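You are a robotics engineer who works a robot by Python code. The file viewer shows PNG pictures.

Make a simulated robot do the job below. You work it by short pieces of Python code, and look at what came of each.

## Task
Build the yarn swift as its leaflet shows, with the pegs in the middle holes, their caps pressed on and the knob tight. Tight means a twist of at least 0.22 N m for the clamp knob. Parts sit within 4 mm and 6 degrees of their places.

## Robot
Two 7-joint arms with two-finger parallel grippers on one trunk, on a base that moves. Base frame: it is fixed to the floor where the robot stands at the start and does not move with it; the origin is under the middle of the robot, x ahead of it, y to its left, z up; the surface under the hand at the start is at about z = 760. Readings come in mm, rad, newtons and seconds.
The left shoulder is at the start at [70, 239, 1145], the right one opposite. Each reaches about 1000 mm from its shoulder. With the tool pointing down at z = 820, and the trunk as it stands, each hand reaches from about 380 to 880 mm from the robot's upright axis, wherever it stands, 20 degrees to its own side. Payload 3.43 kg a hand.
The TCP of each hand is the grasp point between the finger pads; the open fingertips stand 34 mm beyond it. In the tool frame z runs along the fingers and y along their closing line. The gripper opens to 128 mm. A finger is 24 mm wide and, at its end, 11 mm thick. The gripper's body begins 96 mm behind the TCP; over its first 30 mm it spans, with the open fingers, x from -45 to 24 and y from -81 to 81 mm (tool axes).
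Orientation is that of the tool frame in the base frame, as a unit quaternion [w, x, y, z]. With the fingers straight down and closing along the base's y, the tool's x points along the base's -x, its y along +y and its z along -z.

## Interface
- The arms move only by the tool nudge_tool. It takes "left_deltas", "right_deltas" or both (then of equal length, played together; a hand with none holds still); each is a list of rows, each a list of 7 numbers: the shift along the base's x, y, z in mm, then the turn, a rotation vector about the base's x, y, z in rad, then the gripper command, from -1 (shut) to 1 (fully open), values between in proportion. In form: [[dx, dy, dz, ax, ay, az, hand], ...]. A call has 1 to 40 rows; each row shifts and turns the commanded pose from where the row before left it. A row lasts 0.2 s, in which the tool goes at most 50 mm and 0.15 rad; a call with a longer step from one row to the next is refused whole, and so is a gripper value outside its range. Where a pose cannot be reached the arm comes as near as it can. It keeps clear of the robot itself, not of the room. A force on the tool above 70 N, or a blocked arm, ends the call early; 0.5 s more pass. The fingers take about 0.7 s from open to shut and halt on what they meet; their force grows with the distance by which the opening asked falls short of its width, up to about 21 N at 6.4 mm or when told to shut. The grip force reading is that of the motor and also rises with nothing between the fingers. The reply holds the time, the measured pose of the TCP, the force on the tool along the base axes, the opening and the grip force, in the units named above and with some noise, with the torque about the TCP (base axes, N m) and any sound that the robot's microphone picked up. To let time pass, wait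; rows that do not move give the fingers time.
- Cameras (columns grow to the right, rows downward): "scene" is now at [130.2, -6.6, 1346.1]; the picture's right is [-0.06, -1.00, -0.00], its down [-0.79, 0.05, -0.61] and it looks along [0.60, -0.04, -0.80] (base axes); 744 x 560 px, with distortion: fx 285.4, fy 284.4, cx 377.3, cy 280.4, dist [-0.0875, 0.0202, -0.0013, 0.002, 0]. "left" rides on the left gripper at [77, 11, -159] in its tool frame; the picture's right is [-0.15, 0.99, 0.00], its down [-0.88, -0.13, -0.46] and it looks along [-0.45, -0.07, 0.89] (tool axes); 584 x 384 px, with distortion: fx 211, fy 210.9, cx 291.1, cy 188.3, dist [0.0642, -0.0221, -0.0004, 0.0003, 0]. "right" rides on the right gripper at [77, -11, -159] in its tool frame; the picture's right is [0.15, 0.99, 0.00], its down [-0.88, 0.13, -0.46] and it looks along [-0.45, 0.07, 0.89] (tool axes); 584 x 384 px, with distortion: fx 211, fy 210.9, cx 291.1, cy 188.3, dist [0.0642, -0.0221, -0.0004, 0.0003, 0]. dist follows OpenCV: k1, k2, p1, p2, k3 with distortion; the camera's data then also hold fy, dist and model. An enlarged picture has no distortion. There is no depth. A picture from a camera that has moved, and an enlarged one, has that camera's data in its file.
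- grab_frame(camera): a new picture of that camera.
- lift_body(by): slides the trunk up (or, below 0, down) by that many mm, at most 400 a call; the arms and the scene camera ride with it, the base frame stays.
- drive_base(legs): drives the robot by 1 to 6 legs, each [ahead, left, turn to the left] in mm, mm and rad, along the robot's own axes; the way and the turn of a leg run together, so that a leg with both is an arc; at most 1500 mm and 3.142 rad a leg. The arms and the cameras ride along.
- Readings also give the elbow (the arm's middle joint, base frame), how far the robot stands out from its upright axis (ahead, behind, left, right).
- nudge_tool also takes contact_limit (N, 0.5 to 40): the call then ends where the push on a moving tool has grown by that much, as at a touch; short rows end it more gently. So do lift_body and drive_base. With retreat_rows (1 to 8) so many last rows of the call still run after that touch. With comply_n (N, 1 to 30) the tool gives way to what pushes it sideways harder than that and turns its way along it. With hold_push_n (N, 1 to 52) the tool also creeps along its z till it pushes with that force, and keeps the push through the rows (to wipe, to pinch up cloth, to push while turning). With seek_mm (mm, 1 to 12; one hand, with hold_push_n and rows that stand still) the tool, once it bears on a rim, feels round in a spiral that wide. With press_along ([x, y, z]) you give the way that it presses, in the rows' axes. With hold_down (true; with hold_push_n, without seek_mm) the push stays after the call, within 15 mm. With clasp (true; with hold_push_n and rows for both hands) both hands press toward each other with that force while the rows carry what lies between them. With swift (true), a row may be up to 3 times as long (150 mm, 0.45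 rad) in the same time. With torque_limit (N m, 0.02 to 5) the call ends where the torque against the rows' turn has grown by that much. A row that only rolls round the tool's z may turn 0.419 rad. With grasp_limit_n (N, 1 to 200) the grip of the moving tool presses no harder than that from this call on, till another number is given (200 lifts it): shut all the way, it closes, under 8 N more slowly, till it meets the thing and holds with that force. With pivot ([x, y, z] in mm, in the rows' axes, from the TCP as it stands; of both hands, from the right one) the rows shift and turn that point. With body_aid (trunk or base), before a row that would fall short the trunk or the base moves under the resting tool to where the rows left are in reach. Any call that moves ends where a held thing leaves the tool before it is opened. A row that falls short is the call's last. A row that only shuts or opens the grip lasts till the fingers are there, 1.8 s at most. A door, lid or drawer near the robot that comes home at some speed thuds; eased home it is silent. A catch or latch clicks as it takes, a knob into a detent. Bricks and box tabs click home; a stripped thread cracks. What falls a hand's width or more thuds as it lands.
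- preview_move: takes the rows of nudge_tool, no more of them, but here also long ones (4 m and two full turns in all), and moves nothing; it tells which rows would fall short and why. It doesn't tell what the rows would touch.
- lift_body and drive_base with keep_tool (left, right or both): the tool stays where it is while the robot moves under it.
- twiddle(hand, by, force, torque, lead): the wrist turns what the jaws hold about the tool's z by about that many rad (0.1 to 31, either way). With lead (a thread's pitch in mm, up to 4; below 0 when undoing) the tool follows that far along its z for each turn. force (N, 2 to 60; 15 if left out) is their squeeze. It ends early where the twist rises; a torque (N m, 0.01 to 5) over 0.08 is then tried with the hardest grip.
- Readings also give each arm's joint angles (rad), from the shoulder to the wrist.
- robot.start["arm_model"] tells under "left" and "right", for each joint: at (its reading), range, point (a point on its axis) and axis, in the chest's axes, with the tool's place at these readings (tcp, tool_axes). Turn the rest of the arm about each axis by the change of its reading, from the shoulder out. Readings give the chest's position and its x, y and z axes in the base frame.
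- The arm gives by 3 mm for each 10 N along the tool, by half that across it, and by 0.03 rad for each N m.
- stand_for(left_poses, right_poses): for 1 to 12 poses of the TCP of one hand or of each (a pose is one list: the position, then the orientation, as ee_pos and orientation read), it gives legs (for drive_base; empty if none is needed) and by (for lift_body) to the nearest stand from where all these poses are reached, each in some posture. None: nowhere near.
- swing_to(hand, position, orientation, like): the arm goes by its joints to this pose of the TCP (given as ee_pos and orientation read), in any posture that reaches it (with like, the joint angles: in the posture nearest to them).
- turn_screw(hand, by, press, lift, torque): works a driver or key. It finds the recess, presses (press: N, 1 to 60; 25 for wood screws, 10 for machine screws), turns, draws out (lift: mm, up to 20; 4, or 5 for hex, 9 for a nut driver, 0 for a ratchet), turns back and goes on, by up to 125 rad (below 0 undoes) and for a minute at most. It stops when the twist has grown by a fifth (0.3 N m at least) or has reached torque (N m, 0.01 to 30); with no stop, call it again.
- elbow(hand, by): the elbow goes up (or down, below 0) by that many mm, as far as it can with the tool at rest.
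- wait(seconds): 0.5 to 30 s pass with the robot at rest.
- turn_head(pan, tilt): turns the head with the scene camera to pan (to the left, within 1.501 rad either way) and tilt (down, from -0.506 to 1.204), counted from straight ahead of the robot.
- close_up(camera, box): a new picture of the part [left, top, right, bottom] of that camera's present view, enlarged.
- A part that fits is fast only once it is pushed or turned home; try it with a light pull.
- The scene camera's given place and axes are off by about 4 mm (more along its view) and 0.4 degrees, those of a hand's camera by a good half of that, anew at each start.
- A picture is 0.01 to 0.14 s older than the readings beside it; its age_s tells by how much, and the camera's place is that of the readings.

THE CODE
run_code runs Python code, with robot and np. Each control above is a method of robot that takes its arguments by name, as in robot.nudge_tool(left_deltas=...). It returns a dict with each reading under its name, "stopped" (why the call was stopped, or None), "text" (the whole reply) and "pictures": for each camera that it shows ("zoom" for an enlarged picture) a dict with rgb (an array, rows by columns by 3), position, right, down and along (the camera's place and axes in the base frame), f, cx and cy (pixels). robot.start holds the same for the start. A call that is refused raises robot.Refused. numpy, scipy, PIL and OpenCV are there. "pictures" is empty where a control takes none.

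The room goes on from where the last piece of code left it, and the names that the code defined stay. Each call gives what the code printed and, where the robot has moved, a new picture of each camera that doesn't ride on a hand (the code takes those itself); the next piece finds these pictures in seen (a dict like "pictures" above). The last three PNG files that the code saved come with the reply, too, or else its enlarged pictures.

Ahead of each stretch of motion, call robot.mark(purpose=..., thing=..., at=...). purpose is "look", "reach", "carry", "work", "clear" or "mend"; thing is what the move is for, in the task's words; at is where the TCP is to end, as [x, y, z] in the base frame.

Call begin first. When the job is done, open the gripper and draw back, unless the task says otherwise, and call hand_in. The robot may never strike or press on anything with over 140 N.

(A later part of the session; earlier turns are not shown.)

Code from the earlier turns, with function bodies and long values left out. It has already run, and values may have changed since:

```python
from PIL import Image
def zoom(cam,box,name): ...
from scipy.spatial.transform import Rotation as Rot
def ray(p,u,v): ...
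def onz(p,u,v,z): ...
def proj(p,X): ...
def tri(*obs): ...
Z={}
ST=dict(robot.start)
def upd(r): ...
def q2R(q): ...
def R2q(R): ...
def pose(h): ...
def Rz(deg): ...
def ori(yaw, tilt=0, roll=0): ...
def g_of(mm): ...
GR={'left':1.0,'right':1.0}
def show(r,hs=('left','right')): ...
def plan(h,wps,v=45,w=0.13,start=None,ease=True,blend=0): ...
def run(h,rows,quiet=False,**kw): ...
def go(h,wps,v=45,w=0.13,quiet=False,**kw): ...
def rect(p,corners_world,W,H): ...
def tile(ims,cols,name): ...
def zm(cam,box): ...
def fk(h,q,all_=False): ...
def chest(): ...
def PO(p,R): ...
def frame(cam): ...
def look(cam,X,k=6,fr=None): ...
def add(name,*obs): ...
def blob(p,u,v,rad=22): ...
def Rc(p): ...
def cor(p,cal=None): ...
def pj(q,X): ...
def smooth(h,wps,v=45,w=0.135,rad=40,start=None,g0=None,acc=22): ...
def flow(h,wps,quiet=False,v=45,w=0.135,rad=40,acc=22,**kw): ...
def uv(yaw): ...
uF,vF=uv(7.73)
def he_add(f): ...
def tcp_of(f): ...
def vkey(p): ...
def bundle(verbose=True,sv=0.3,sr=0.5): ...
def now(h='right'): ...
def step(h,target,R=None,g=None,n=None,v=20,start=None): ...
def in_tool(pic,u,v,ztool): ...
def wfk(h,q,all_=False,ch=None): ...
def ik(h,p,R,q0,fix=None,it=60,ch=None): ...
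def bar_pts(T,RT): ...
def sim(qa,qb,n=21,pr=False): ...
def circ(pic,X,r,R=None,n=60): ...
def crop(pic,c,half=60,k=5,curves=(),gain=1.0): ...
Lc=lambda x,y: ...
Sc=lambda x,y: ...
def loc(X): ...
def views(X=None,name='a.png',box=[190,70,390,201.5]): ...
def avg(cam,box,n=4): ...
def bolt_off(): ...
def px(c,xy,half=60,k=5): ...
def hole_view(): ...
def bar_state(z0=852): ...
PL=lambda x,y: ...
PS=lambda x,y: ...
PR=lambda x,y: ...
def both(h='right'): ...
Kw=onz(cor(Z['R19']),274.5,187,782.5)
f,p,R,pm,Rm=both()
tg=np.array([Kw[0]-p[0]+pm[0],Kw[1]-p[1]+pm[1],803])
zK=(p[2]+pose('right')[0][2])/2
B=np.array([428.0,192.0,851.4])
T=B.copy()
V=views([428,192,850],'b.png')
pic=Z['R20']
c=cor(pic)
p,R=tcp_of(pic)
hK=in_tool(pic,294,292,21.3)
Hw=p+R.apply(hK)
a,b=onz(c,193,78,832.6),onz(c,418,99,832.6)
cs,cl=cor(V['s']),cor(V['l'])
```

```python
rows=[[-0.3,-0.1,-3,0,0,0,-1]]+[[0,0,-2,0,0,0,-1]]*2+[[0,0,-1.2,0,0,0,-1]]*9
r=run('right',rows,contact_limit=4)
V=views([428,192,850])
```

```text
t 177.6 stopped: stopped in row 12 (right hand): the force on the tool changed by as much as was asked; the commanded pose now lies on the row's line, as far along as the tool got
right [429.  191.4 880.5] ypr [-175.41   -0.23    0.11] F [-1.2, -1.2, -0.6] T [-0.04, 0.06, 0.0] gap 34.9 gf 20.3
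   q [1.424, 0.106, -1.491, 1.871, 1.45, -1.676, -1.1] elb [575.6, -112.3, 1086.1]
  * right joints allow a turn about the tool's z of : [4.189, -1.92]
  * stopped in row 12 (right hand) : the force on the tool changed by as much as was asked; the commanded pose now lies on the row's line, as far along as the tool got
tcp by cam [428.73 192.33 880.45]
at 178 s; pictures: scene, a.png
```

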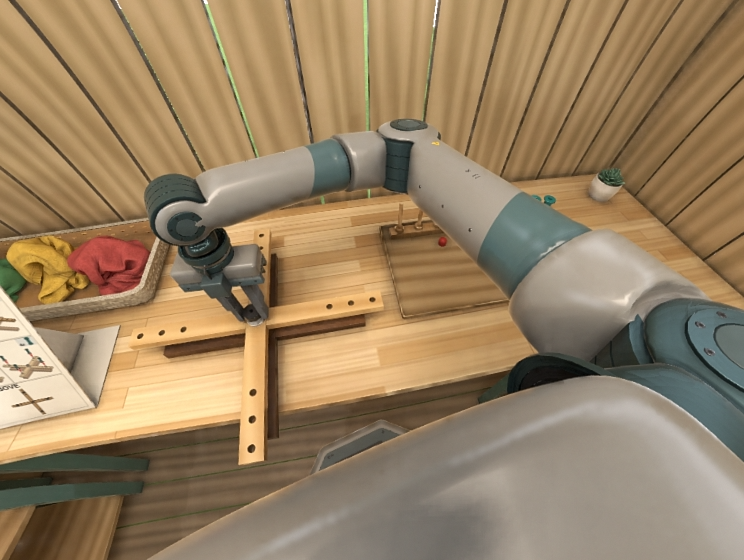

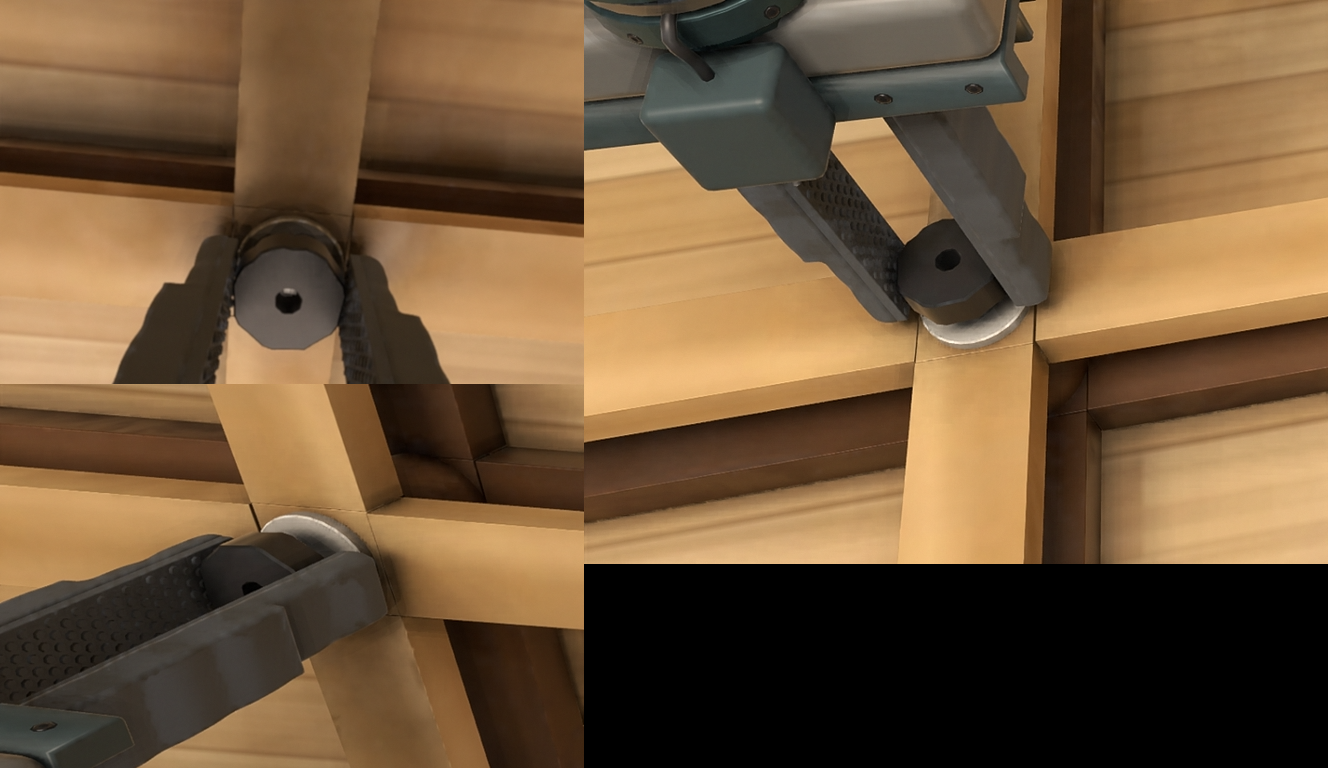

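```python
r=upd(robot.wait(seconds=0.5))
C0=np.array([428.5,192.1,0]);HL=C0+203*uF;HL[2]=803
Rl=ori(-82.27)
robot.mark(purpose='reach',thing='foot and lower arm, to steady them',at=HL.tolist())
rows=smooth('left',[([340,455,1075],ori(-55),g_of(75)),([HL[0]-3,HL[1]+8,960],Rl,g_of(62)),([HL[0],HL[1],885],Rl,g_of(62))],v=42,rad=35,acc=15)
print(len(rows),robot.preview_move(left_deltas=rows+[[0,0,-82,0,0,0,0]])['text'])
q=np.array(ST['left_joint angles']);p,R=pose('left')
for row in rows+[[0,0,-41,0,0,0,0]]*2:
    p=p+row[:3];R=Rot.from_rotvec(row[3:6])*R;q,ok=ik('left',p,R,q);pts=wfk('left',q,True)[2]
    seg=np.linspace(pts[3],pts[5],20);card=np.linspace([272,530,760],[422,555,1026],15);top=np.linspace([422,555,1026],[365,950,1026],15)
    dm=min(np.linalg.norm(seg[:,None]-np.r_[card,top][None],axis=2).min(),999);print(p.round(),ok,q.round(2),pts[3].round(),round(dm))
```

```text
18 every row is in reach
[ 245.  585. 1116.] True [ 2.14  1.37 -1.64  1.9   1.85 -1.99  0.54] [ -59.  618. 1206.] 369
[ 250.  577. 1114.] True [ 2.13  1.36 -1.64  1.91  1.85 -1.98  0.49] [ -54.  618. 1208.] 364
[ 260.  564. 1110.] True [ 2.11  1.34 -1.64  1.93  1.86 -1.95  0.4 ] [ -46.  618. 1211.] 357
[ 269.  551. 1106.] True [ 2.1   1.32 -1.64  1.95  1.87 -1.93  0.31] [ -37.  619. 1214.] 350
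[ 279.  538. 1101.] True [ 2.09  1.29 -1.64  1.97  1.88 -1.91  0.22] [ -27.  619. 1217.] 343
[ 289.  525. 1097.] True [ 2.07  1.27 -1.64  1.99  1.88 -1.88  0.13] [ -16.  619. 1220.] 336
[ 298.  512. 1093.] True [ 2.05  1.24 -1.63  2.01  1.89 -1.86  0.04] [  -5.  619. 1223.] 330
[ 308.  499. 1089.] True [ 2.04  1.21 -1.63  2.02  1.89 -1.84 -0.05] [   7.  618. 1225.] 325
[ 318.  485. 1085.] True [ 2.02  1.18 -1.62  2.03  1.89 -1.82 -0.15] [  20.  617. 1228.] 320
[ 327.  472. 1080.] True [ 2.    1.15 -1.62  2.04  1.89 -1.8  -0.24] [  33.  616. 1230.] 315
[ 338.  459. 1074.] True [ 1.98  1.12 -1.62  2.05  1.88 -1.78 -0.33] [  48.  614. 1231.] 309
[ 351.  445. 1053.] True [ 1.94  1.09 -1.62  2.07  1.85 -1.73 -0.42] [  64.  613. 1226.] 291
[ 367.  430. 1022.] True [ 1.88  1.05 -1.64  2.08  1.8  -1.67 -0.52] [  84.  611. 1217.] 265
[383. 415. 990.] True [ 1.82  1.01 -1.66  2.08  1.74 -1.62 -0.61] [ 105.  608. 1206.] 240
[395. 403. 957.] True [ 1.76  0.97 -1.68  2.08  1.68 -1.56 -0.68] [ 123.  604. 1192.] 216
[400. 397. 920.] True [ 1.7   0.95 -1.71  2.08  1.61 -1.51 -0.68] [ 132.  603. 1176.] 193
[401. 394. 895.] True [ 1.66  0.95 -1.73  2.08  1.57 -1.47 -0.67] [ 136.  602. 1165.] 179
[401. 393. 885.] True [ 1.64  0.94 -1.74  2.08  1.55 -1.46 -0.67] [ 138.  602. 1160.] 174
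[401. 393. 844.] True [ 1.57  0.94 -1.77  2.07  1.48 -1.4  -0.66] [ 141.  601. 1141.] 155
[401. 393. 803.] True [ 1.51  0.92 -1.8   2.04  1.4  -1.34 -0.66] [ 145.  599. 1121.] 142
at 178 s; pictures: scene
```

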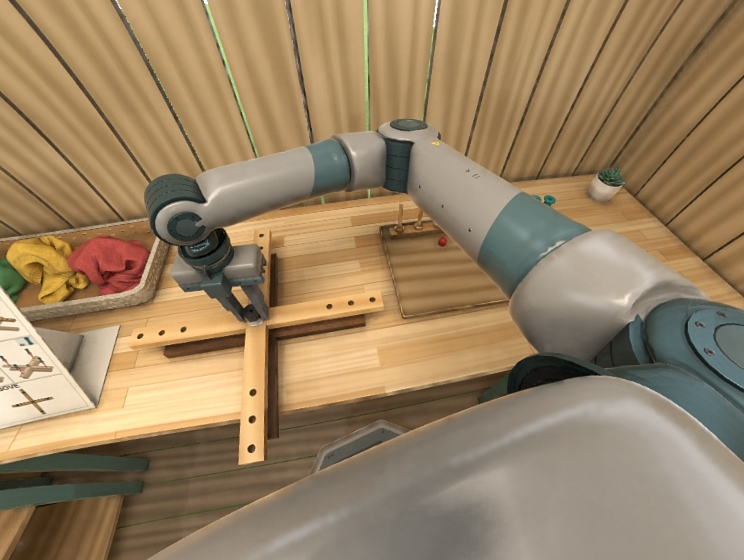

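```python
r=run('left',rows)
f,p,R=now('left');print(p)
Z['L21']=zm('left',[190,70,390,201.5]);Z['S21']=look('scene',[401,393,820],4)
tile([Z['L21']['rgb'],Z['S21']['rgb']],2,'a.png')
c=cor(Z['L21'])
for k in(150,195,240):
    e=C0+k*uF+[0,0,832.6];a=blob(Z['L21'],*pj(c,e),rad=34);print(k,pj(c,e),a,onz(c,*a,832.6),e)
```

```text
t 182.1 stopped: None
left [401.3 393.9 883.3] ypr [-82.3    0.06   0.25] F [-0.2, 0.5, 1.1] T [0.01, 0.01, -0.06] gap 62.0 gf 0.1
   q [1.634, 0.958, -1.724, 2.101, 1.539, -1.463, -0.665] elb [133.0, 600.8, 1159.3]
  * left joints allow a turn about the tool's z of : [2.269, -3.665]
[402.59 392.91 884.17]
150 [313.5 399.3] (np.float64(313.49833505510014), np.float64(399.2969811019807)) [408.32 340.74 832.6 ] [408.32 340.74 832.6 ]
195 [297.   294.01] (np.float64(300.31496062992125), np.float64(299.6096737907761)) [403.45 383.13 832.6 ] [402.27 385.33 832.6 ]
240 [277.25 167.95] (np.float64(281.4128), np.float64(175.208)) [397.53 427.56 832.6 ] [396.22 429.92 832.6 ]
at 182 s; pictures: scene, a.png
```

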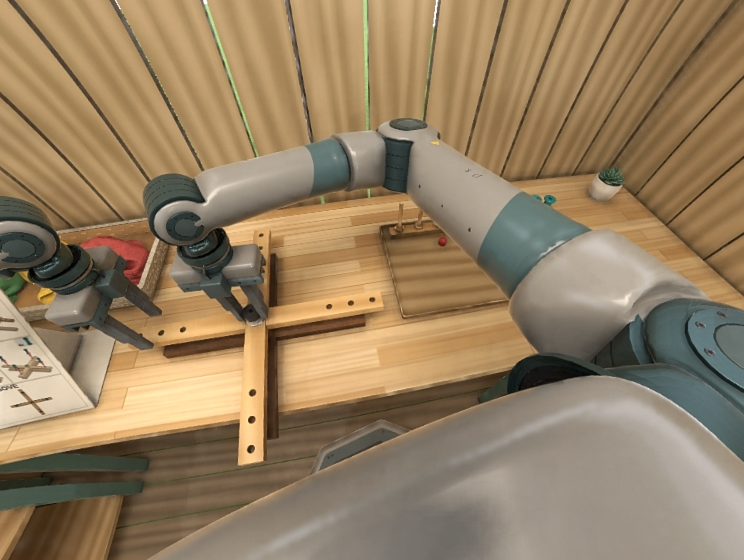

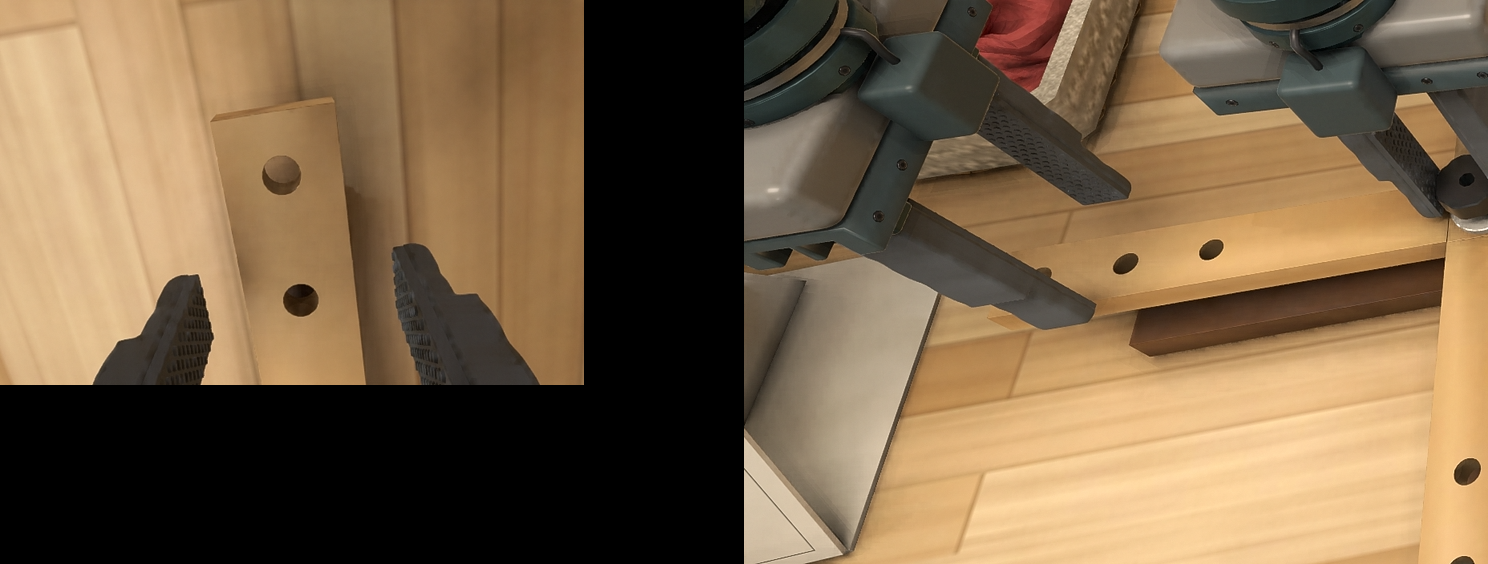

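```python
fn=onz(cor(Z['S21']),1130-744,344,780.2);print('foot near corner',fn,(fn-p)@vF+22)
r=run('left',smooth('left',[(pose('left')[0]+[-0.5,0,-81],Rl,g_of(58))],v=25,acc=9))
robot.mark(purpose='work',thing='clamp knob',at=[428.5,192,876])
r=run('left',[[0,0,0,0,0,0,g_of(52)],[0,0,0,0,0,0,-1]]);show(r,('right',))
tile([zm('left',[190,70,390,201.5])['rgb'],look('scene',[415,290,820],3)['rgb']],2,'a.png')
```

```text
foot near corner [376.52 407.25 780.2 ] -1.9033533214588694
t 184.0 stopped: None
left [398.8 393.7 802.4] ypr [-82.3   -0.08  -0.09] F [-0.2, 0.0, 0.3] T [-0.02, 0.03, 0.0] gap 58.0 gf 0.0
   q [1.491, 0.941, -1.784, 2.056, 1.395, -1.349, -0.665] elb [139.6, 595.5, 1123.9]
  * left joints allow a turn about the tool's z of : [2.269, -3.665]
t 185.4 stopped: None
left [398.3 393.8 802.3] ypr [-82.3   -0.08  -0.09] F [-1.4, -0.3, 1.3] T [0.02, -0.04, 0.01] gap 44.7 gf 20.9
   q [1.491, 0.942, -1.782, 2.056, 1.395, -1.349, -0.668] elb [139.6, 594.5, 1119.6]
  * left_mean force : [-0.69, -0.36, -0.02]
  * right_mean force : [-1.19, -0.42, -0.4]
  * left joints allow a turn about the tool's z of : [2.269, -3.665]
t 185.4 stopped: None
right [429.1 191.5 880.5] ypr [-175.41   -0.23    0.11] F [-1.4, -0.9, 0.1] T [-0.02, 0.03, -0.01] gap 34.9 gf 21.3
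   q [1.422, 0.105, -1.492, 1.871, 1.447, -1.674, -1.098] elb [575.6, -112.3, 1086.1]
  * left_mean force : [-0.69, -0.36, -0.02]
  * right_mean force : [-1.19, -0.42, -0.4]
  * left joints allow a turn about the tool's z of : [2.269, -3.665]
at 185 s; pictures: scene, a.png
```

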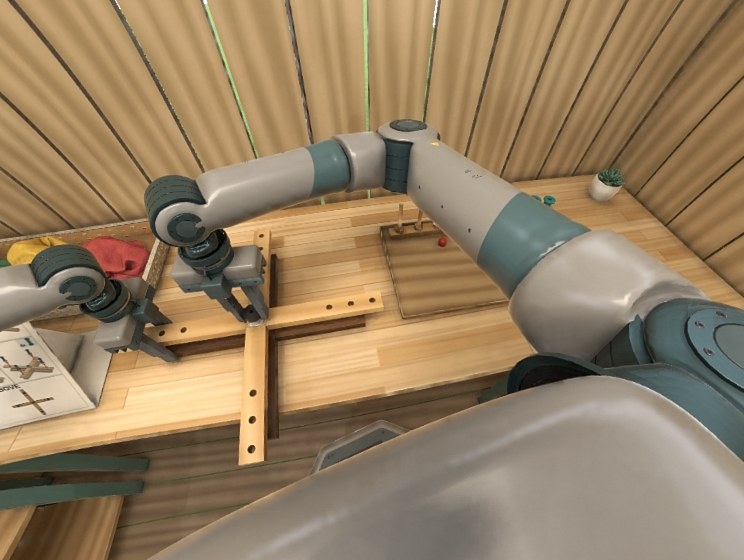

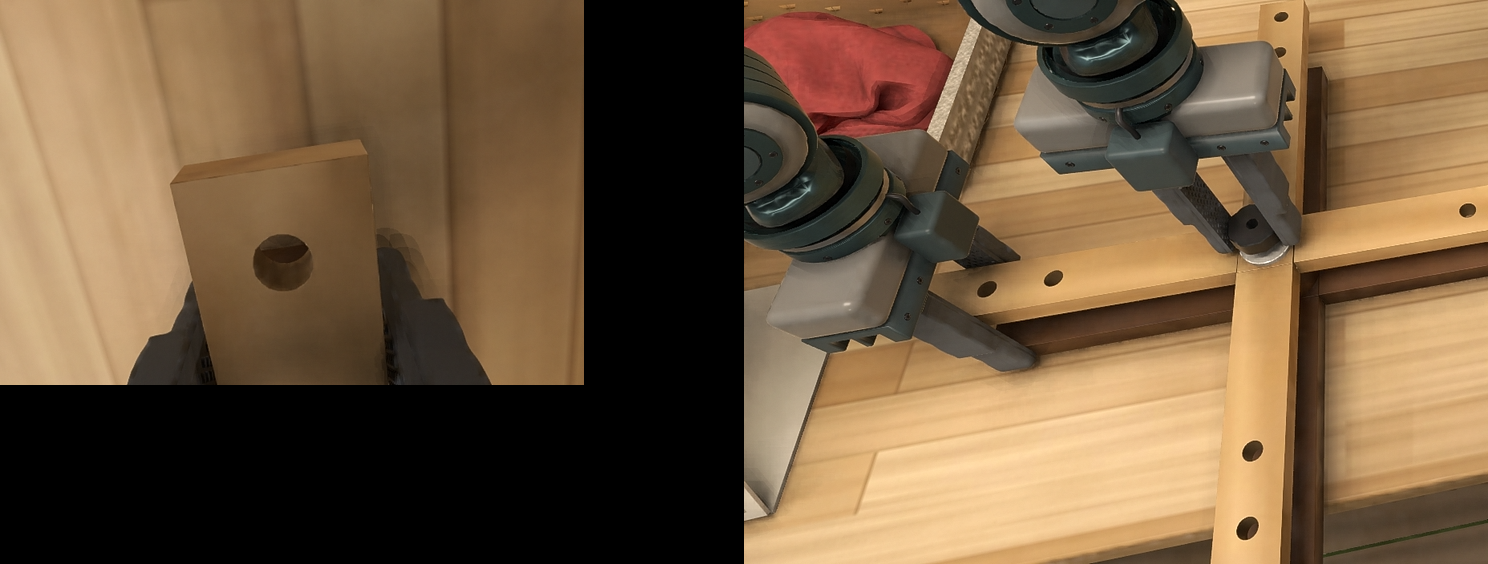

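```python
z0=pose('right')[0][2]
r=run('right',[[0,0,0,0,0,-0.32,-1]]*12,hold_push_n=3,torque_limit=0.2);show(r,('left',))
f,p,R=now();print(z0,p)
tile([zm('right',[240,135,337,199])['rgb'],look('scene',[428,192,845])['rgb']],2,'a.png')
```

```text
t 188.7 stopped: None
right [427.7 193.  880.5] ypr [-35.38   0.07  -0.14] F [-1.2, -0.5, 1.9] T [0.01, 0.02, 0.0] gap 34.9 gf 21.1
   q [1.182, 0.054, -1.232, 1.873, 1.265, -1.969, 2.679] elb [542.4, -102.6, 998.3]
  * right joints allow a turn about the tool's z of : [0.349, -5.76]
t 188.7 stopped: None
left [398.5 393.9 802.3] ypr [-82.3   -0.23  -0.26] F [-1.1, 0.0, 0.2] T [0.0, 0.0, -0.03] gap 44.7 gf 21.0
   q [1.491, 0.941, -1.782, 2.054, 1.396, -1.349, -0.67] elb [139.6, 594.5, 1119.6]
  * right joints allow a turn about the tool's z of : [0.349, -5.76]
880.5 [428.47 192.   879.83]
at 189 s; pictures: scene, a.png
```

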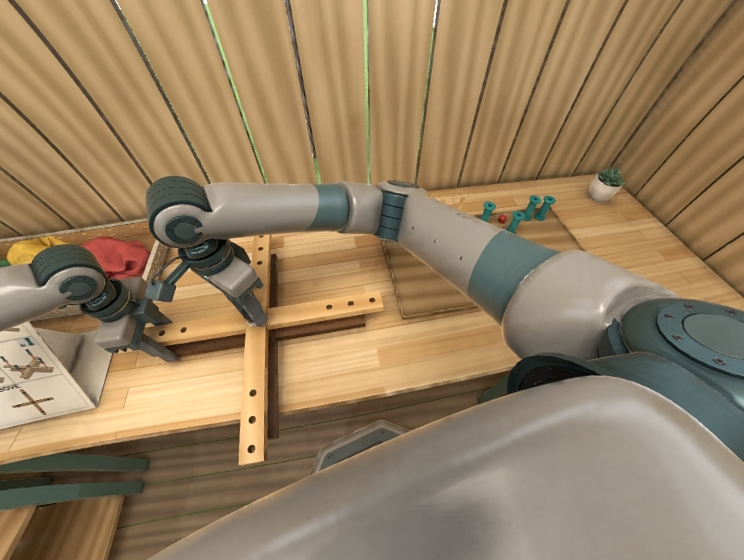

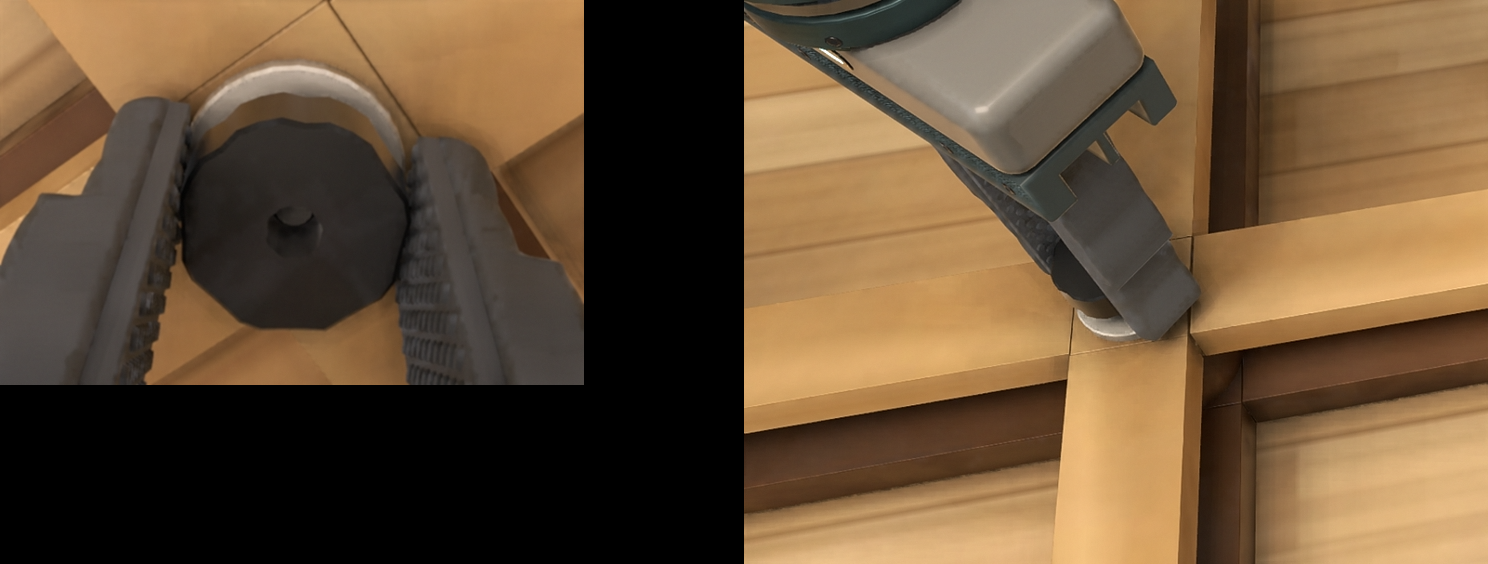

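```python
r=upd(robot.twiddle(hand='right',by=31,force=15,torque=0.3,lead=1.25));show(r)
f,p,R=now();print(p)
tile([zm('right',[240,135,337,199])['rgb'],look('scene',[428,192,845])['rgb']],2,'a.png')
```

```text
t 256.2 stopped: None
left [398.9 394.1 802.2] ypr [-82.3   -0.16  -0.01] F [0.2, 0.3, 0.1] T [0.06, -0.05, 0.01] gap 44.7 gf 20.9
   q [1.491, 0.942, -1.782, 2.056, 1.396, -1.347, -0.668] elb [138.0, 596.3, 1116.4]
right [427.4 191.8 875.9] ypr [-35.38   0.07  -0.14] F [0.4, -0.1, 0.7] T [0.01, 0.01, 0.01] gap 54.3 gf 0.1
   q [1.145, 0.044, -1.201, 1.874, 1.23, -2.007, 2.66] elb [537.4, -104.2, 981.7]
  * left_mean force : [0.11, 0.4, 0.59]
  * right_mean force : [-0.05, -0.46, 0.12]
  * fingers rolled : 18.85
  * strokes : 7
[428.31 192.54 876.63]
at 256 s; pictures: scene, a.png
```

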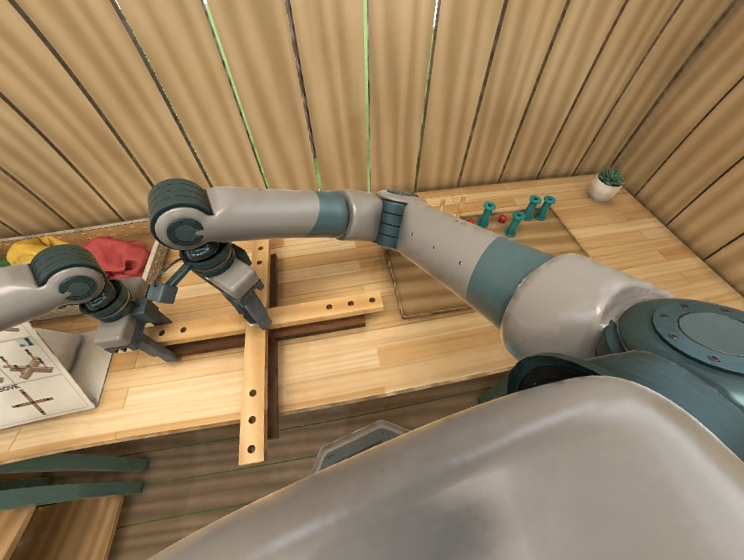

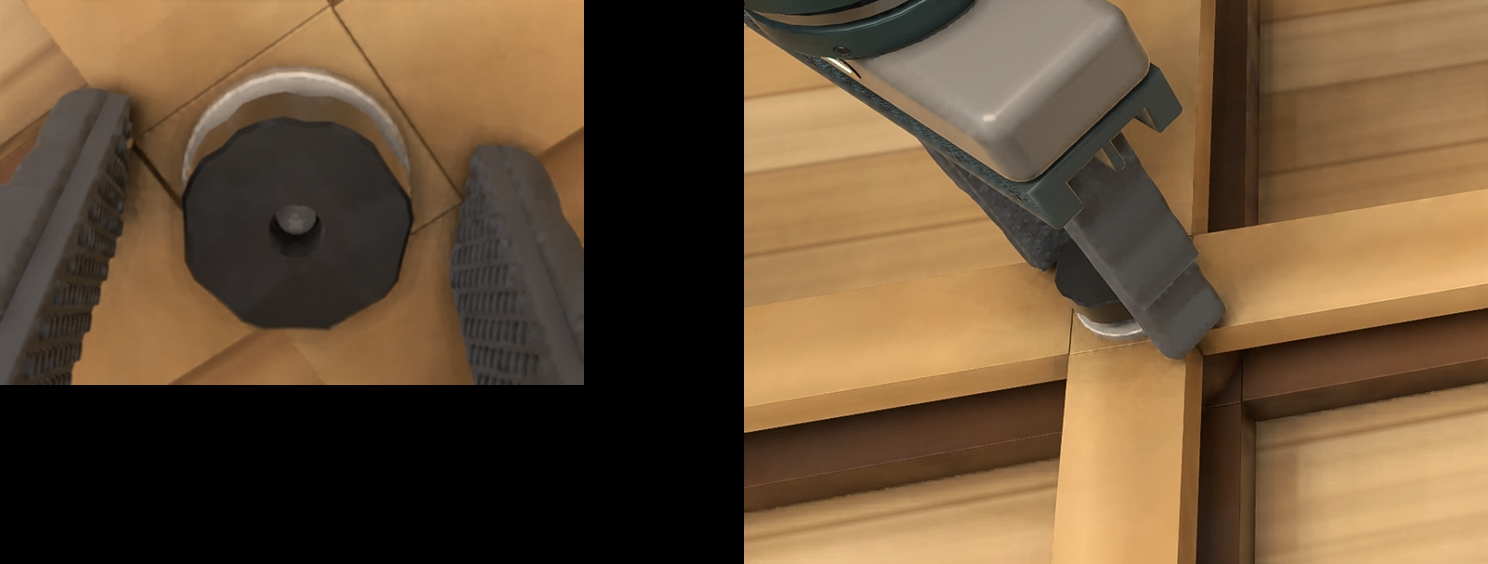

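```python
print(r['text'][-300:])
r=upd(robot.twiddle(hand='right',by=15,force=15,torque=0.3,lead=1.25));show(r);print(r['text'][-400:])
f,p,R=now();print(p)
tile([zm('right',[240,135,337,199])['rgb'],look('scene',[428,192,845])['rgb']],2,'a.png')
```

```text
own, up): [-630.0, 310.0]
robot x, y, heading: [19.1, -59.6, 0.372]
stands out: [585.0, 299.0, 645.0, 309.0]
chest position: [25.1, -54.1, 1148.9]
chest axes: [[0.9322, 0.3619, -0.004], [-0.3619, 0.9322, -0.0016], [0.0032, 0.003, 1.0]]
head pan, tilt: [-0.422, 0.949]
fingers rolled: 18.85
strokes: 7
t 278.6 stopped: the twist at the wrist rose to the torque asked for
left [398.9 394.  802.2] ypr [-82.3   -0.24  -0.1 ] F [0.3, 0.4, 0.9] T [0.0, -0.03, 0.01] gap 44.7 gf 21.1
   q [1.491, 0.942, -1.782, 2.056, 1.396, -1.347, -0.668] elb [138.0, 596.3, 1116.4]
right [427.7 192.3 876.2] ypr [-9.29  0.1  -0.24] F [0.1, -0.1, 0.1] T [-0.01, 0.0, 0.03] gap 54.0 gf 0.1
   q [1.162, 0.049, -1.218, 1.871, 1.248, -1.986, 2.213] elb [542.1, -104.7, 987.7]
  * left_mean force : [-0.05, 0.18, 0.24]
  * right_mean force : [0.34, -0.25, 0.05]
  * fingers rolled : 2.443
  * strokes : 3
.1, -104.7, 987.7]
trunk travel left (down, up): [-629.0, 311.0]
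robot x, y, heading: [19.1, -59.6, 0.372]
stands out: [586.0, 299.0, 645.0, 309.0]
chest position: [25.1, -54.2, 1148.9]
chest axes: [[0.9322, 0.3619, -0.004], [-0.3619, 0.9322, -0.0016], [0.0032, 0.003, 1.0]]
head pan, tilt: [-0.422, 0.949]
fingers rolled: 2.443
strokes: 3
stopped: the twist at the wrist rose to the torque asked for
[427.29 193.03 877.22]
at 279 s; pictures: scene, a.png
```

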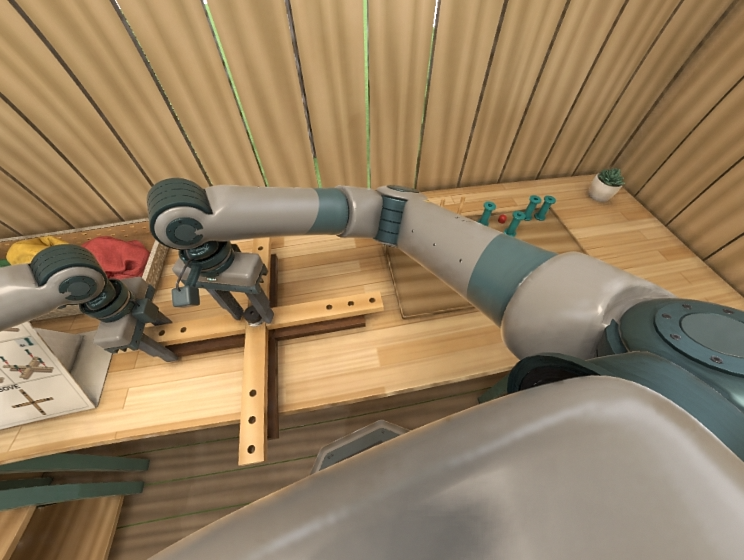

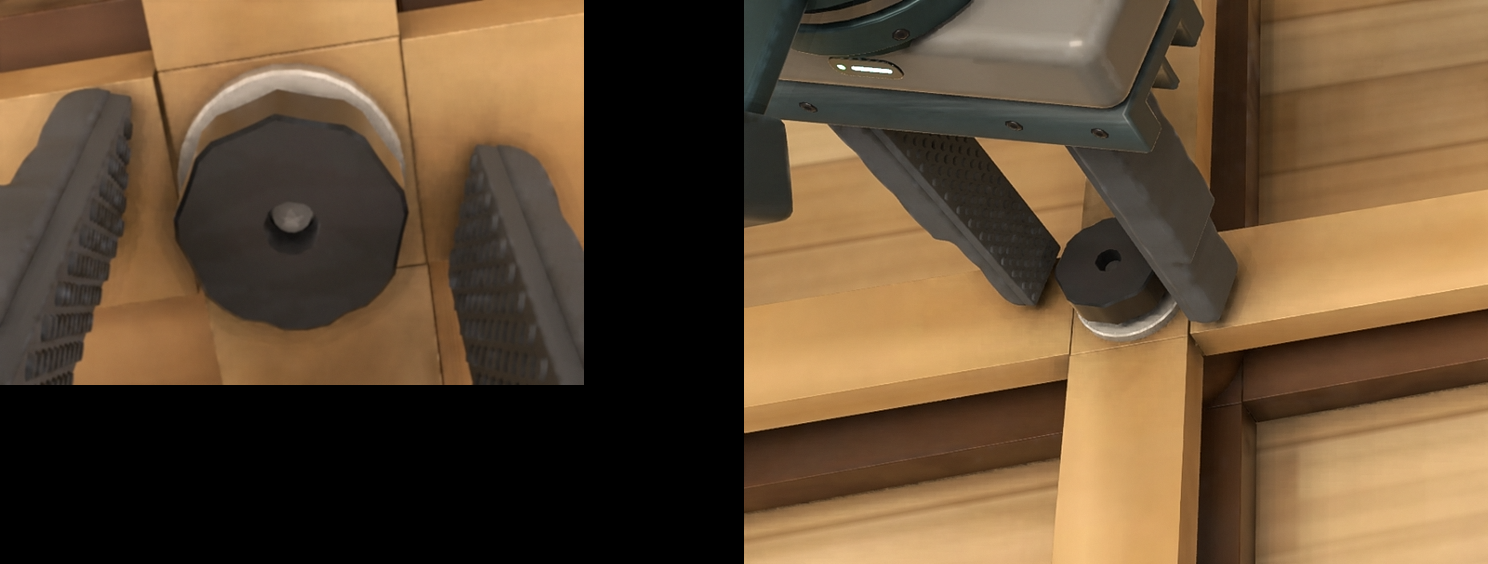

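```python
for k in(1,2,3,4): pass
cS=cor(Z['S9a']);cR=cor(Z['R2d'])
PG=[]
for (a,b) in(((857-744,768-564),(907-584,688-385)),((971-744,752-564),(829-584,662-385)),((1085-744,738-564),(749-584,635-385)),((1196-744,724-564),(664-584,608-385))):
    X,e=tri((cS,*a),(cR,*b));PG.append(X);print('collar top',X,e)
for a,b in(((869-744,622-564),(141,337)),((994-744,607-564),(79,350)),((1117-744,593-564),(19,362))): print('top',tri((cS,*a),(cor(Z['L1c']),*b)))
print('top4',tri((cS,1240-744,580-564),(cor(Z['L0b']),66,350)))
def run2(lr,rr,**kw):
    n=max(len(lr),len(rr))
    lr=lr+[[0,0,0,0,0,0,lr[-1][6]]]*(n-len(lr));rr=rr+[[0,0,0,0,0,0,rr[-1][6]]]*(n-len(rr))
    pv=robot.preview_move(left_deltas=lr,right_deltas=rr)['text']
    if 'every row is in reach' not in pv: print(pv);raise RuntimeError
    r=upd(robot.nudge_tool(left_deltas=lr,right_deltas=rr,**kw));GR['left']=lr[-1][6];GR['right']=rr[-1][6];show(r);return r
GR['right']=g_of(54)
pl,_=pose('left');pr,_=pose('right')
lr=[[0,0,0,0,0,0,g_of(58)],[0,0,0,0,0,0,g_of(62)]]+smooth('left',[(pl+[0,3,170],Rl,g_of(62)),([340,455,1085],ori(-50),g_of(62)),([243,589,1112],ori(21),g_of(62))],v=45,rad=35,acc=15,g0=g_of(62))
G=PG[0]
rr=smooth('right',[(pr+[0,0,60],ori(-9),g_of(45)),([G[0]-30,G[1]+30,955],ori(7),g_of(28)),([G[0],G[1],925],ori(7),g_of(28))],v=45,rad=25,acc=15)
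robot.mark(purpose='reach',thing='first peg',at=[G[0],G[1],832])
r=run2(lr,rr)
f,p,R=now();print(p)
Z['R22']=zm('right',[240,115,337,179]);Z['R22b']=zm('right',[240,165,337,229]);Z['R22w']=zm('right',[150,70,430,254]);Z['S22']=look('scene',[716,-160,840])
tile([Z['R22']['rgb'],Z['R22b']['rgb'],Z['R22w']['rgb'],Z['S22']['rgb']],2,'a.png')
```

```text
collar top [ 710.99 -131.91  791.31] [1.43, 1.43]
collar top [ 718.29 -186.19  791.37] [1.52, 1.52]
collar top [ 724.13 -240.43  792.32] [0.97, 0.97]
collar top [ 733.59 -295.44  789.85] [0.54, 0.54]
top (array([ 713.54, -131.5 ,  873.54]), [1.2, 1.2])
top (array([ 720.07, -185.84,  873.48]), [1.26, 1.26])
top (array([ 726.4 , -240.15,  873.11]), [1.38, 1.38])
top4 (array([ 734.39, -295.83,  872.97]), [0.11, 0.11])
t 283.5 stopped: None
left [ 244.5  591.5 1113.1] ypr [21.09  0.25 -0.07] F [-0.9, -0.5, 0.9] T [-0.03, 0.0, 0.0] gap 61.5 gf 0.1
   q [2.086, 1.388, -1.587, 1.888, 1.829, -2.005, 0.553] elb [-62.0, 614.3, 1201.6]
right [ 710.6 -131.5  925.9] ypr [ 7.11 -0.01  0.23] F [0.1, -0.7, -0.3] T [-0.01, 0.02, 0.01] gap 28.3 gf 0.1
   q [1.471, 0.885, -1.384, 1.745, 1.525, -1.684, 1.1] elb [561.1, -435.8, 1123.5]
  * left joints allow a turn about the tool's z of : [3.491, -2.443]
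  * right joints allow a turn about the tool's z of : [1.92, -4.014]
[ 709.46 -131.7   926.75]
at 284 s; pictures: scene, a.png
```

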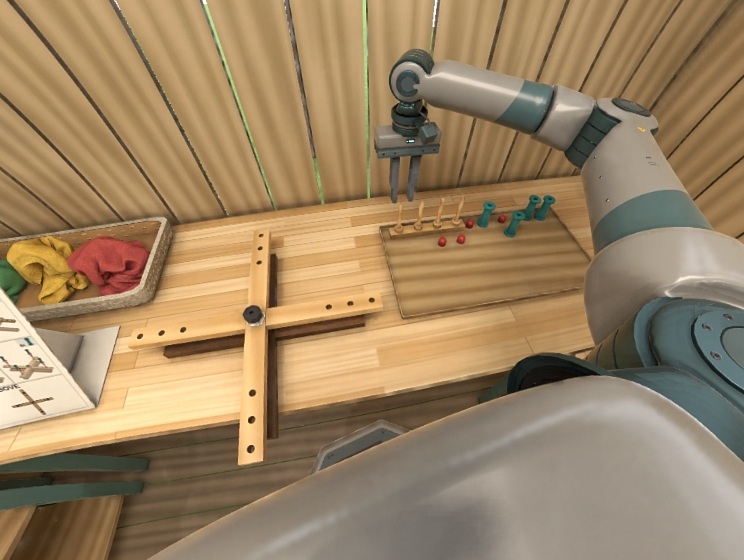

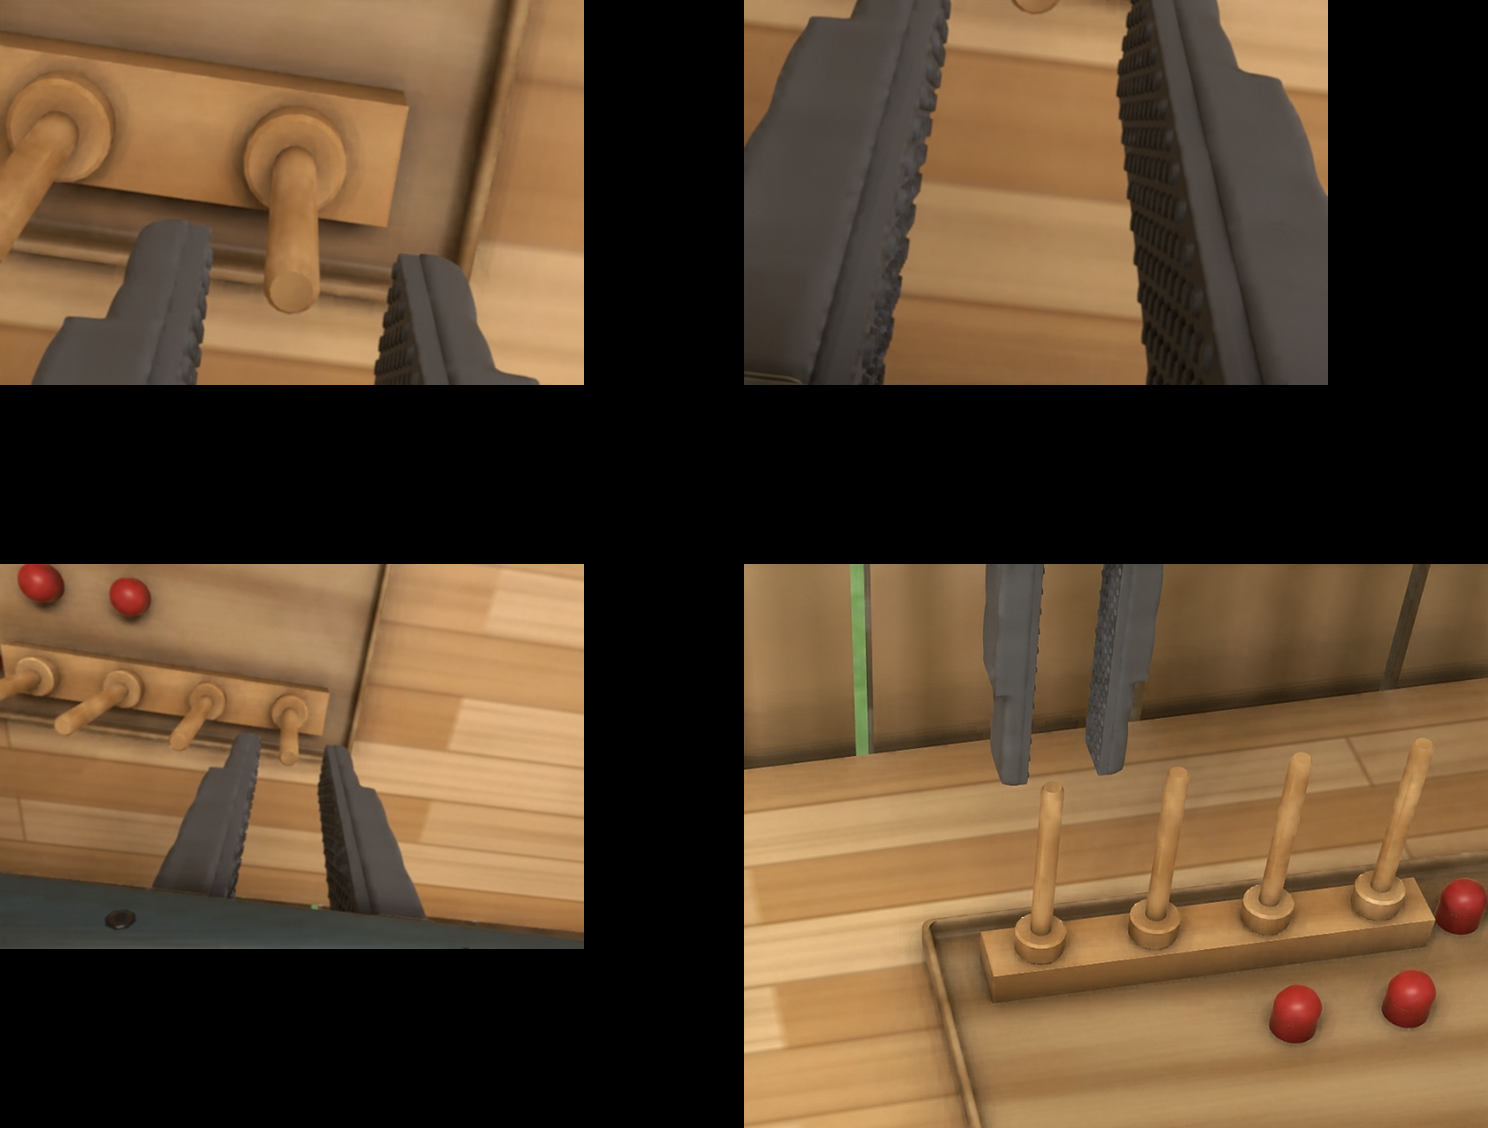

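```python
c,s=cor(Z['R22']),cor(Z['S22'])
top,e=tri((c,292,292),(s,1052-744,788-564));col,e2=tri((c,295,163),(s,1040-744,931-564));print(top,e,col,e2)
print('holder',tri((c,408,107),(s,989-744,978-564)),tri((c,388,227),(s,980-744,932-564)))
print('collar dia',np.linalg.norm(onz(c,245,162,col[2]-1)-onz(c,346,162,col[2]-1)),'shaft dia',np.linalg.norm(onz(c,265,285,top[2]-2)-onz(c,319,285,top[2]-2)))
cw_=cor(Z['R22w'])
for a,b in(((178,743-564),(1178-744,772-564)),((63,725-564),(1302-744,757-564))): print(tri((cw_,*a),(s,*b)))
def holes(cams=('scene','left')):
    H={};ims=[]
    for n,d in dict(left=uF,near=-vF,far=vF,right=-uF).items():
        e=C0+195*d+[0,0,832.6];ob=[]
        for cam in cams:
            pc=look(cam,e);u0=pj(cor(pc),e);a=blob(pc,*u0,rad=36 if cam=='scene' else 28);ims.append(crop(pc,u0,half=60,k=2.5,curves=[([a],(0,255,0))]));ob.append((cor(pc),*a))
        H[n]=onz(*ob[0],832.6);print(n,'scene',H[n],'left',onz(*ob[1],832.6),'tri',tri(*ob))
    tile(ims,4,'a.png');return H
H=holes()
p,R=pose('right')
for n in H:
    for yaw in(7,60):
        rows=[[*map(float,np.array([H[n][0],H[n][1],1040])-p),0,0,float(np.radians(yaw-7)),-1],[0,0,-160,0,0,0,-1]]
        print(n,yaw,robot.preview_move(right_deltas=rows)['text'])
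```

```text
[ 713.01 -131.52  874.79] [0.36, 0.36] [ 712.36 -131.62  792.27] [0.58, 0.58]
holder (array([ 695.98, -107.67,  779.22]), [1.3, 1.3]) (array([ 724.66, -104.85,  781.18]), [0.41, 0.41])
collar dia 23.51795519273746 shaft dia 9.50761827817283
(array([ 718.84, -185.87,  876.1 ]), [0.2, 0.2])
(array([ 723.5 , -239.63,  877.8 ]), [0.03, 0.03])
left scene [403.3  387.05 832.6 ] left [405.16 385.09 832.6 ] tri (array([403.35, 385.96, 834.3 ]), [0.8, 0.8])
near scene [234.89 167.08 832.6 ] left [235.27 165.87 832.6 ] tri (array([234.94, 166.73, 833.49]), [0.2, 0.2])
far scene [622.23 218.99 832.6 ] left [623.83 217.86 832.6 ] tri (array([622.21, 218.79, 833.42]), [0.54, 0.54])
Traceback (most recent call last):
  File "code94", line 15, in <module>
    H=holes()
  File "code94", line 12, in holes
    pc=look(cam,e);u0=pj(cor(pc),e);a=blob(pc,*u0,rad=36 if cam=='scene' else 28);ims.append(crop(pc,u0,half=60,k=2.5,curves=[([a],(0,255,0))]));ob.append((cor(pc),*a))
                                                                                             ~~~~^^^^^^^^^^^^^^^^^^^^^^^^^^^^^^^^^^^^^^^^^^^^^^
  File "code30", line 7, in crop
    im=np.clip(cv2.resize(im,None,fx=k,fy=k,interpolation=cv2.INTER_CUBIC).astype(float)*gain,0,255).astype(np.uint8)
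               ~~~~~~~~~~^^^^^^^^^^^^^^^^^^^^^^^^^^^^^^^^^^^^^^^^^^^^^^^^^
cv2.error: OpenCV(4.12.0) /io/opencv/modules/imgproc/src/resize.cpp:4208: error: (-215:Assertion failed) !ssize.empty() in function 'resize'
at 284 s; pictures: 607_zoom.png, 609_zoom.png, 611_zoom.png
```

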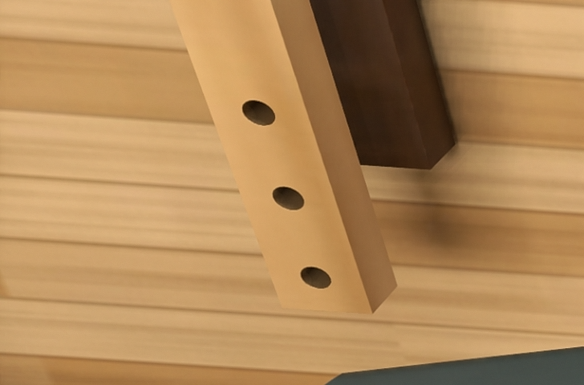

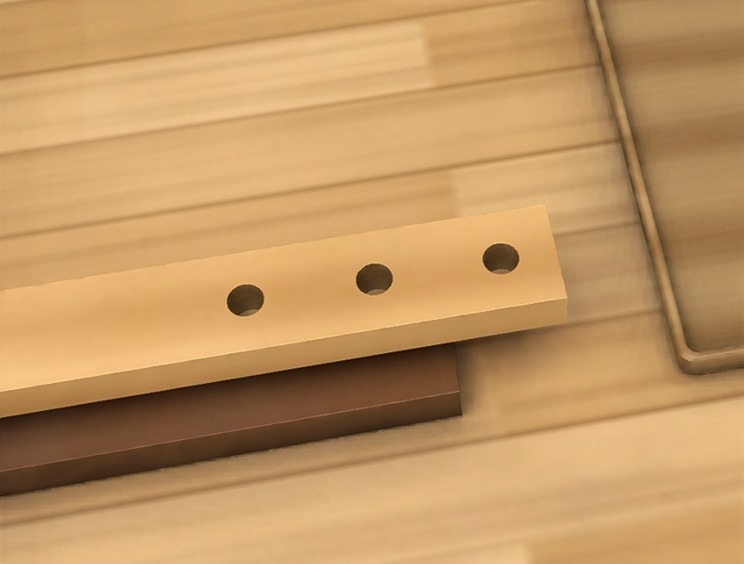

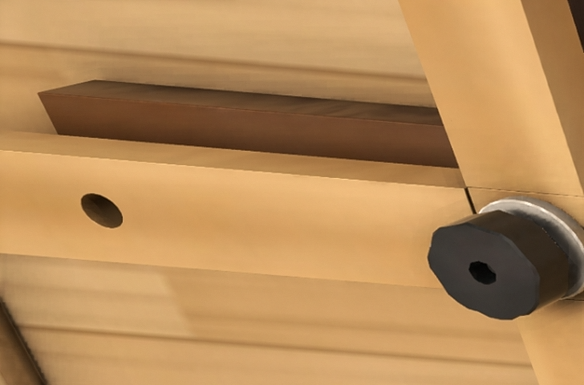

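```python
H=dict(left=np.array([403.3,386.2,833]),near=np.array([235,166.7,833.]),far=np.array([622.1,218.8,833]))
pc=look('scene',C0-195*uF+[0,0,833]);a=blob(pc,374,280,rad=30);H['right']=onz(cor(pc),*a,833);print(H['right'],np.mean(list(H.values()),0))
print('hole dia',np.linalg.norm(onz(cor(pc),356,282,833)-onz(cor(pc),393,277,833)))
p,R=pose('right')
for n in H:
    for yaw in(7,60):
        rows=[[*map(float,np.array([H[n][0],H[n][1],1040])-p),0,0,float(np.radians(yaw-7)),-1],[0,0,-160,0,0,0,-1]]
        print(n,yaw,robot.preview_move(right_deltas=rows)['text'])
```

```text
[454.55  -1.21 833.  ] [428.74 192.62 833.  ]
hole dia 13.010319149367783
left 7 every row is in reach
left 60 every row is in reach
near 7 every row is in reach
near 60 every row is in reach
far 7 every row is in reach
far 60 every row is in reach
right 7 every row is in reach
right 60 every row is in reach
at 284 s; pictures: scene, 613_zoom.png
```

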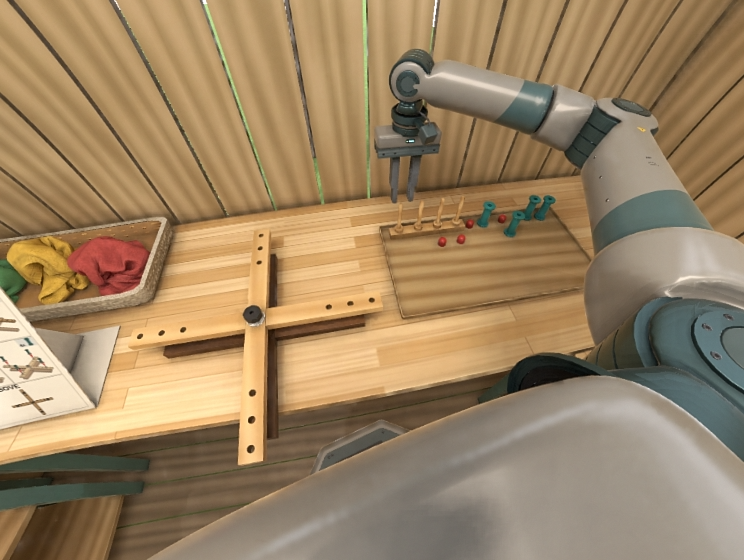

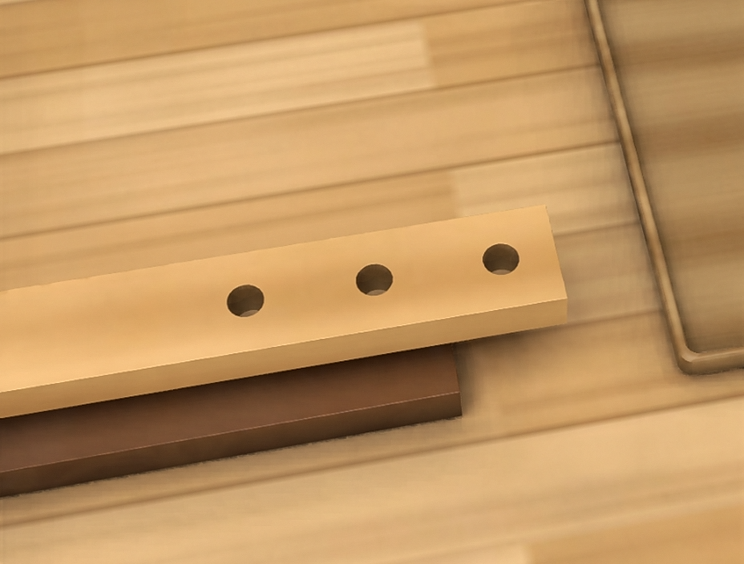

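```python
def descend(target,Rt,g,pic,zmid,v=25):
    """target in the frame of pic (same-picture relative move)"""
    p,R=tcp_of(pic);p2,R2_=pose('right');Rm=Rot.concatenate([R,R2_]).mean();st=np.array([p[0],p[1],(p[2]+p2[2])/2])
    return smooth('right',[([target[0],target[1],zmid],Rt,g),(target,Rt,g)],v=v,rad=10,acc=10,start=(st,Rm))
G=np.array([712.6,-131.6,831])
r=run('right',descend(G,ori(7),g_of(24),Z['R22'],895,v=30))
r=run('right',[[0,0,0,0,0,0,-1]])
pic=zm('right',[240,125,337,189]);he_add(pic);Z['R23']=pic;print(tcp_of(pic)[0])
tile([pic['rgb'],look('scene',[716,-160,820])['rgb']],2,'a.png')
```

```text
t 285.1 stopped: None
right [ 715.  -132.4  830.3] ypr [7.11 0.11 0.12] F [0.4, 0.5, -0.5] T [-0.01, 0.01, 0.02] gap 23.9 gf 0.1
   q [1.339, 0.874, -1.443, 1.705, 1.415, -1.538, 1.072] elb [556.5, -435.8, 1083.4]
  * right joints allow a turn about the tool's z of : [1.92, -4.014]
t 285.7 stopped: None
right [ 715.5 -132.3  830.4] ypr [7.11 0.11 0.12] F [0.1, -1.0, 1.0] T [0.02, -0.02, -0.01] gap 9.4 gf 20.4
   q [1.339, 0.873, -1.443, 1.703, 1.417, -1.538, 1.07] elb [556.5, -435.8, 1083.4]
  * left_mean force : [0.37, 0.19, -0.06]
  * right_mean force : [0.29, 0.19, 0.24]
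  * right joints allow a turn about the tool's z of : [1.92, -4.014]
[ 715.09 -132.09  830.98]
at 286 s; pictures: scene, a.png
```

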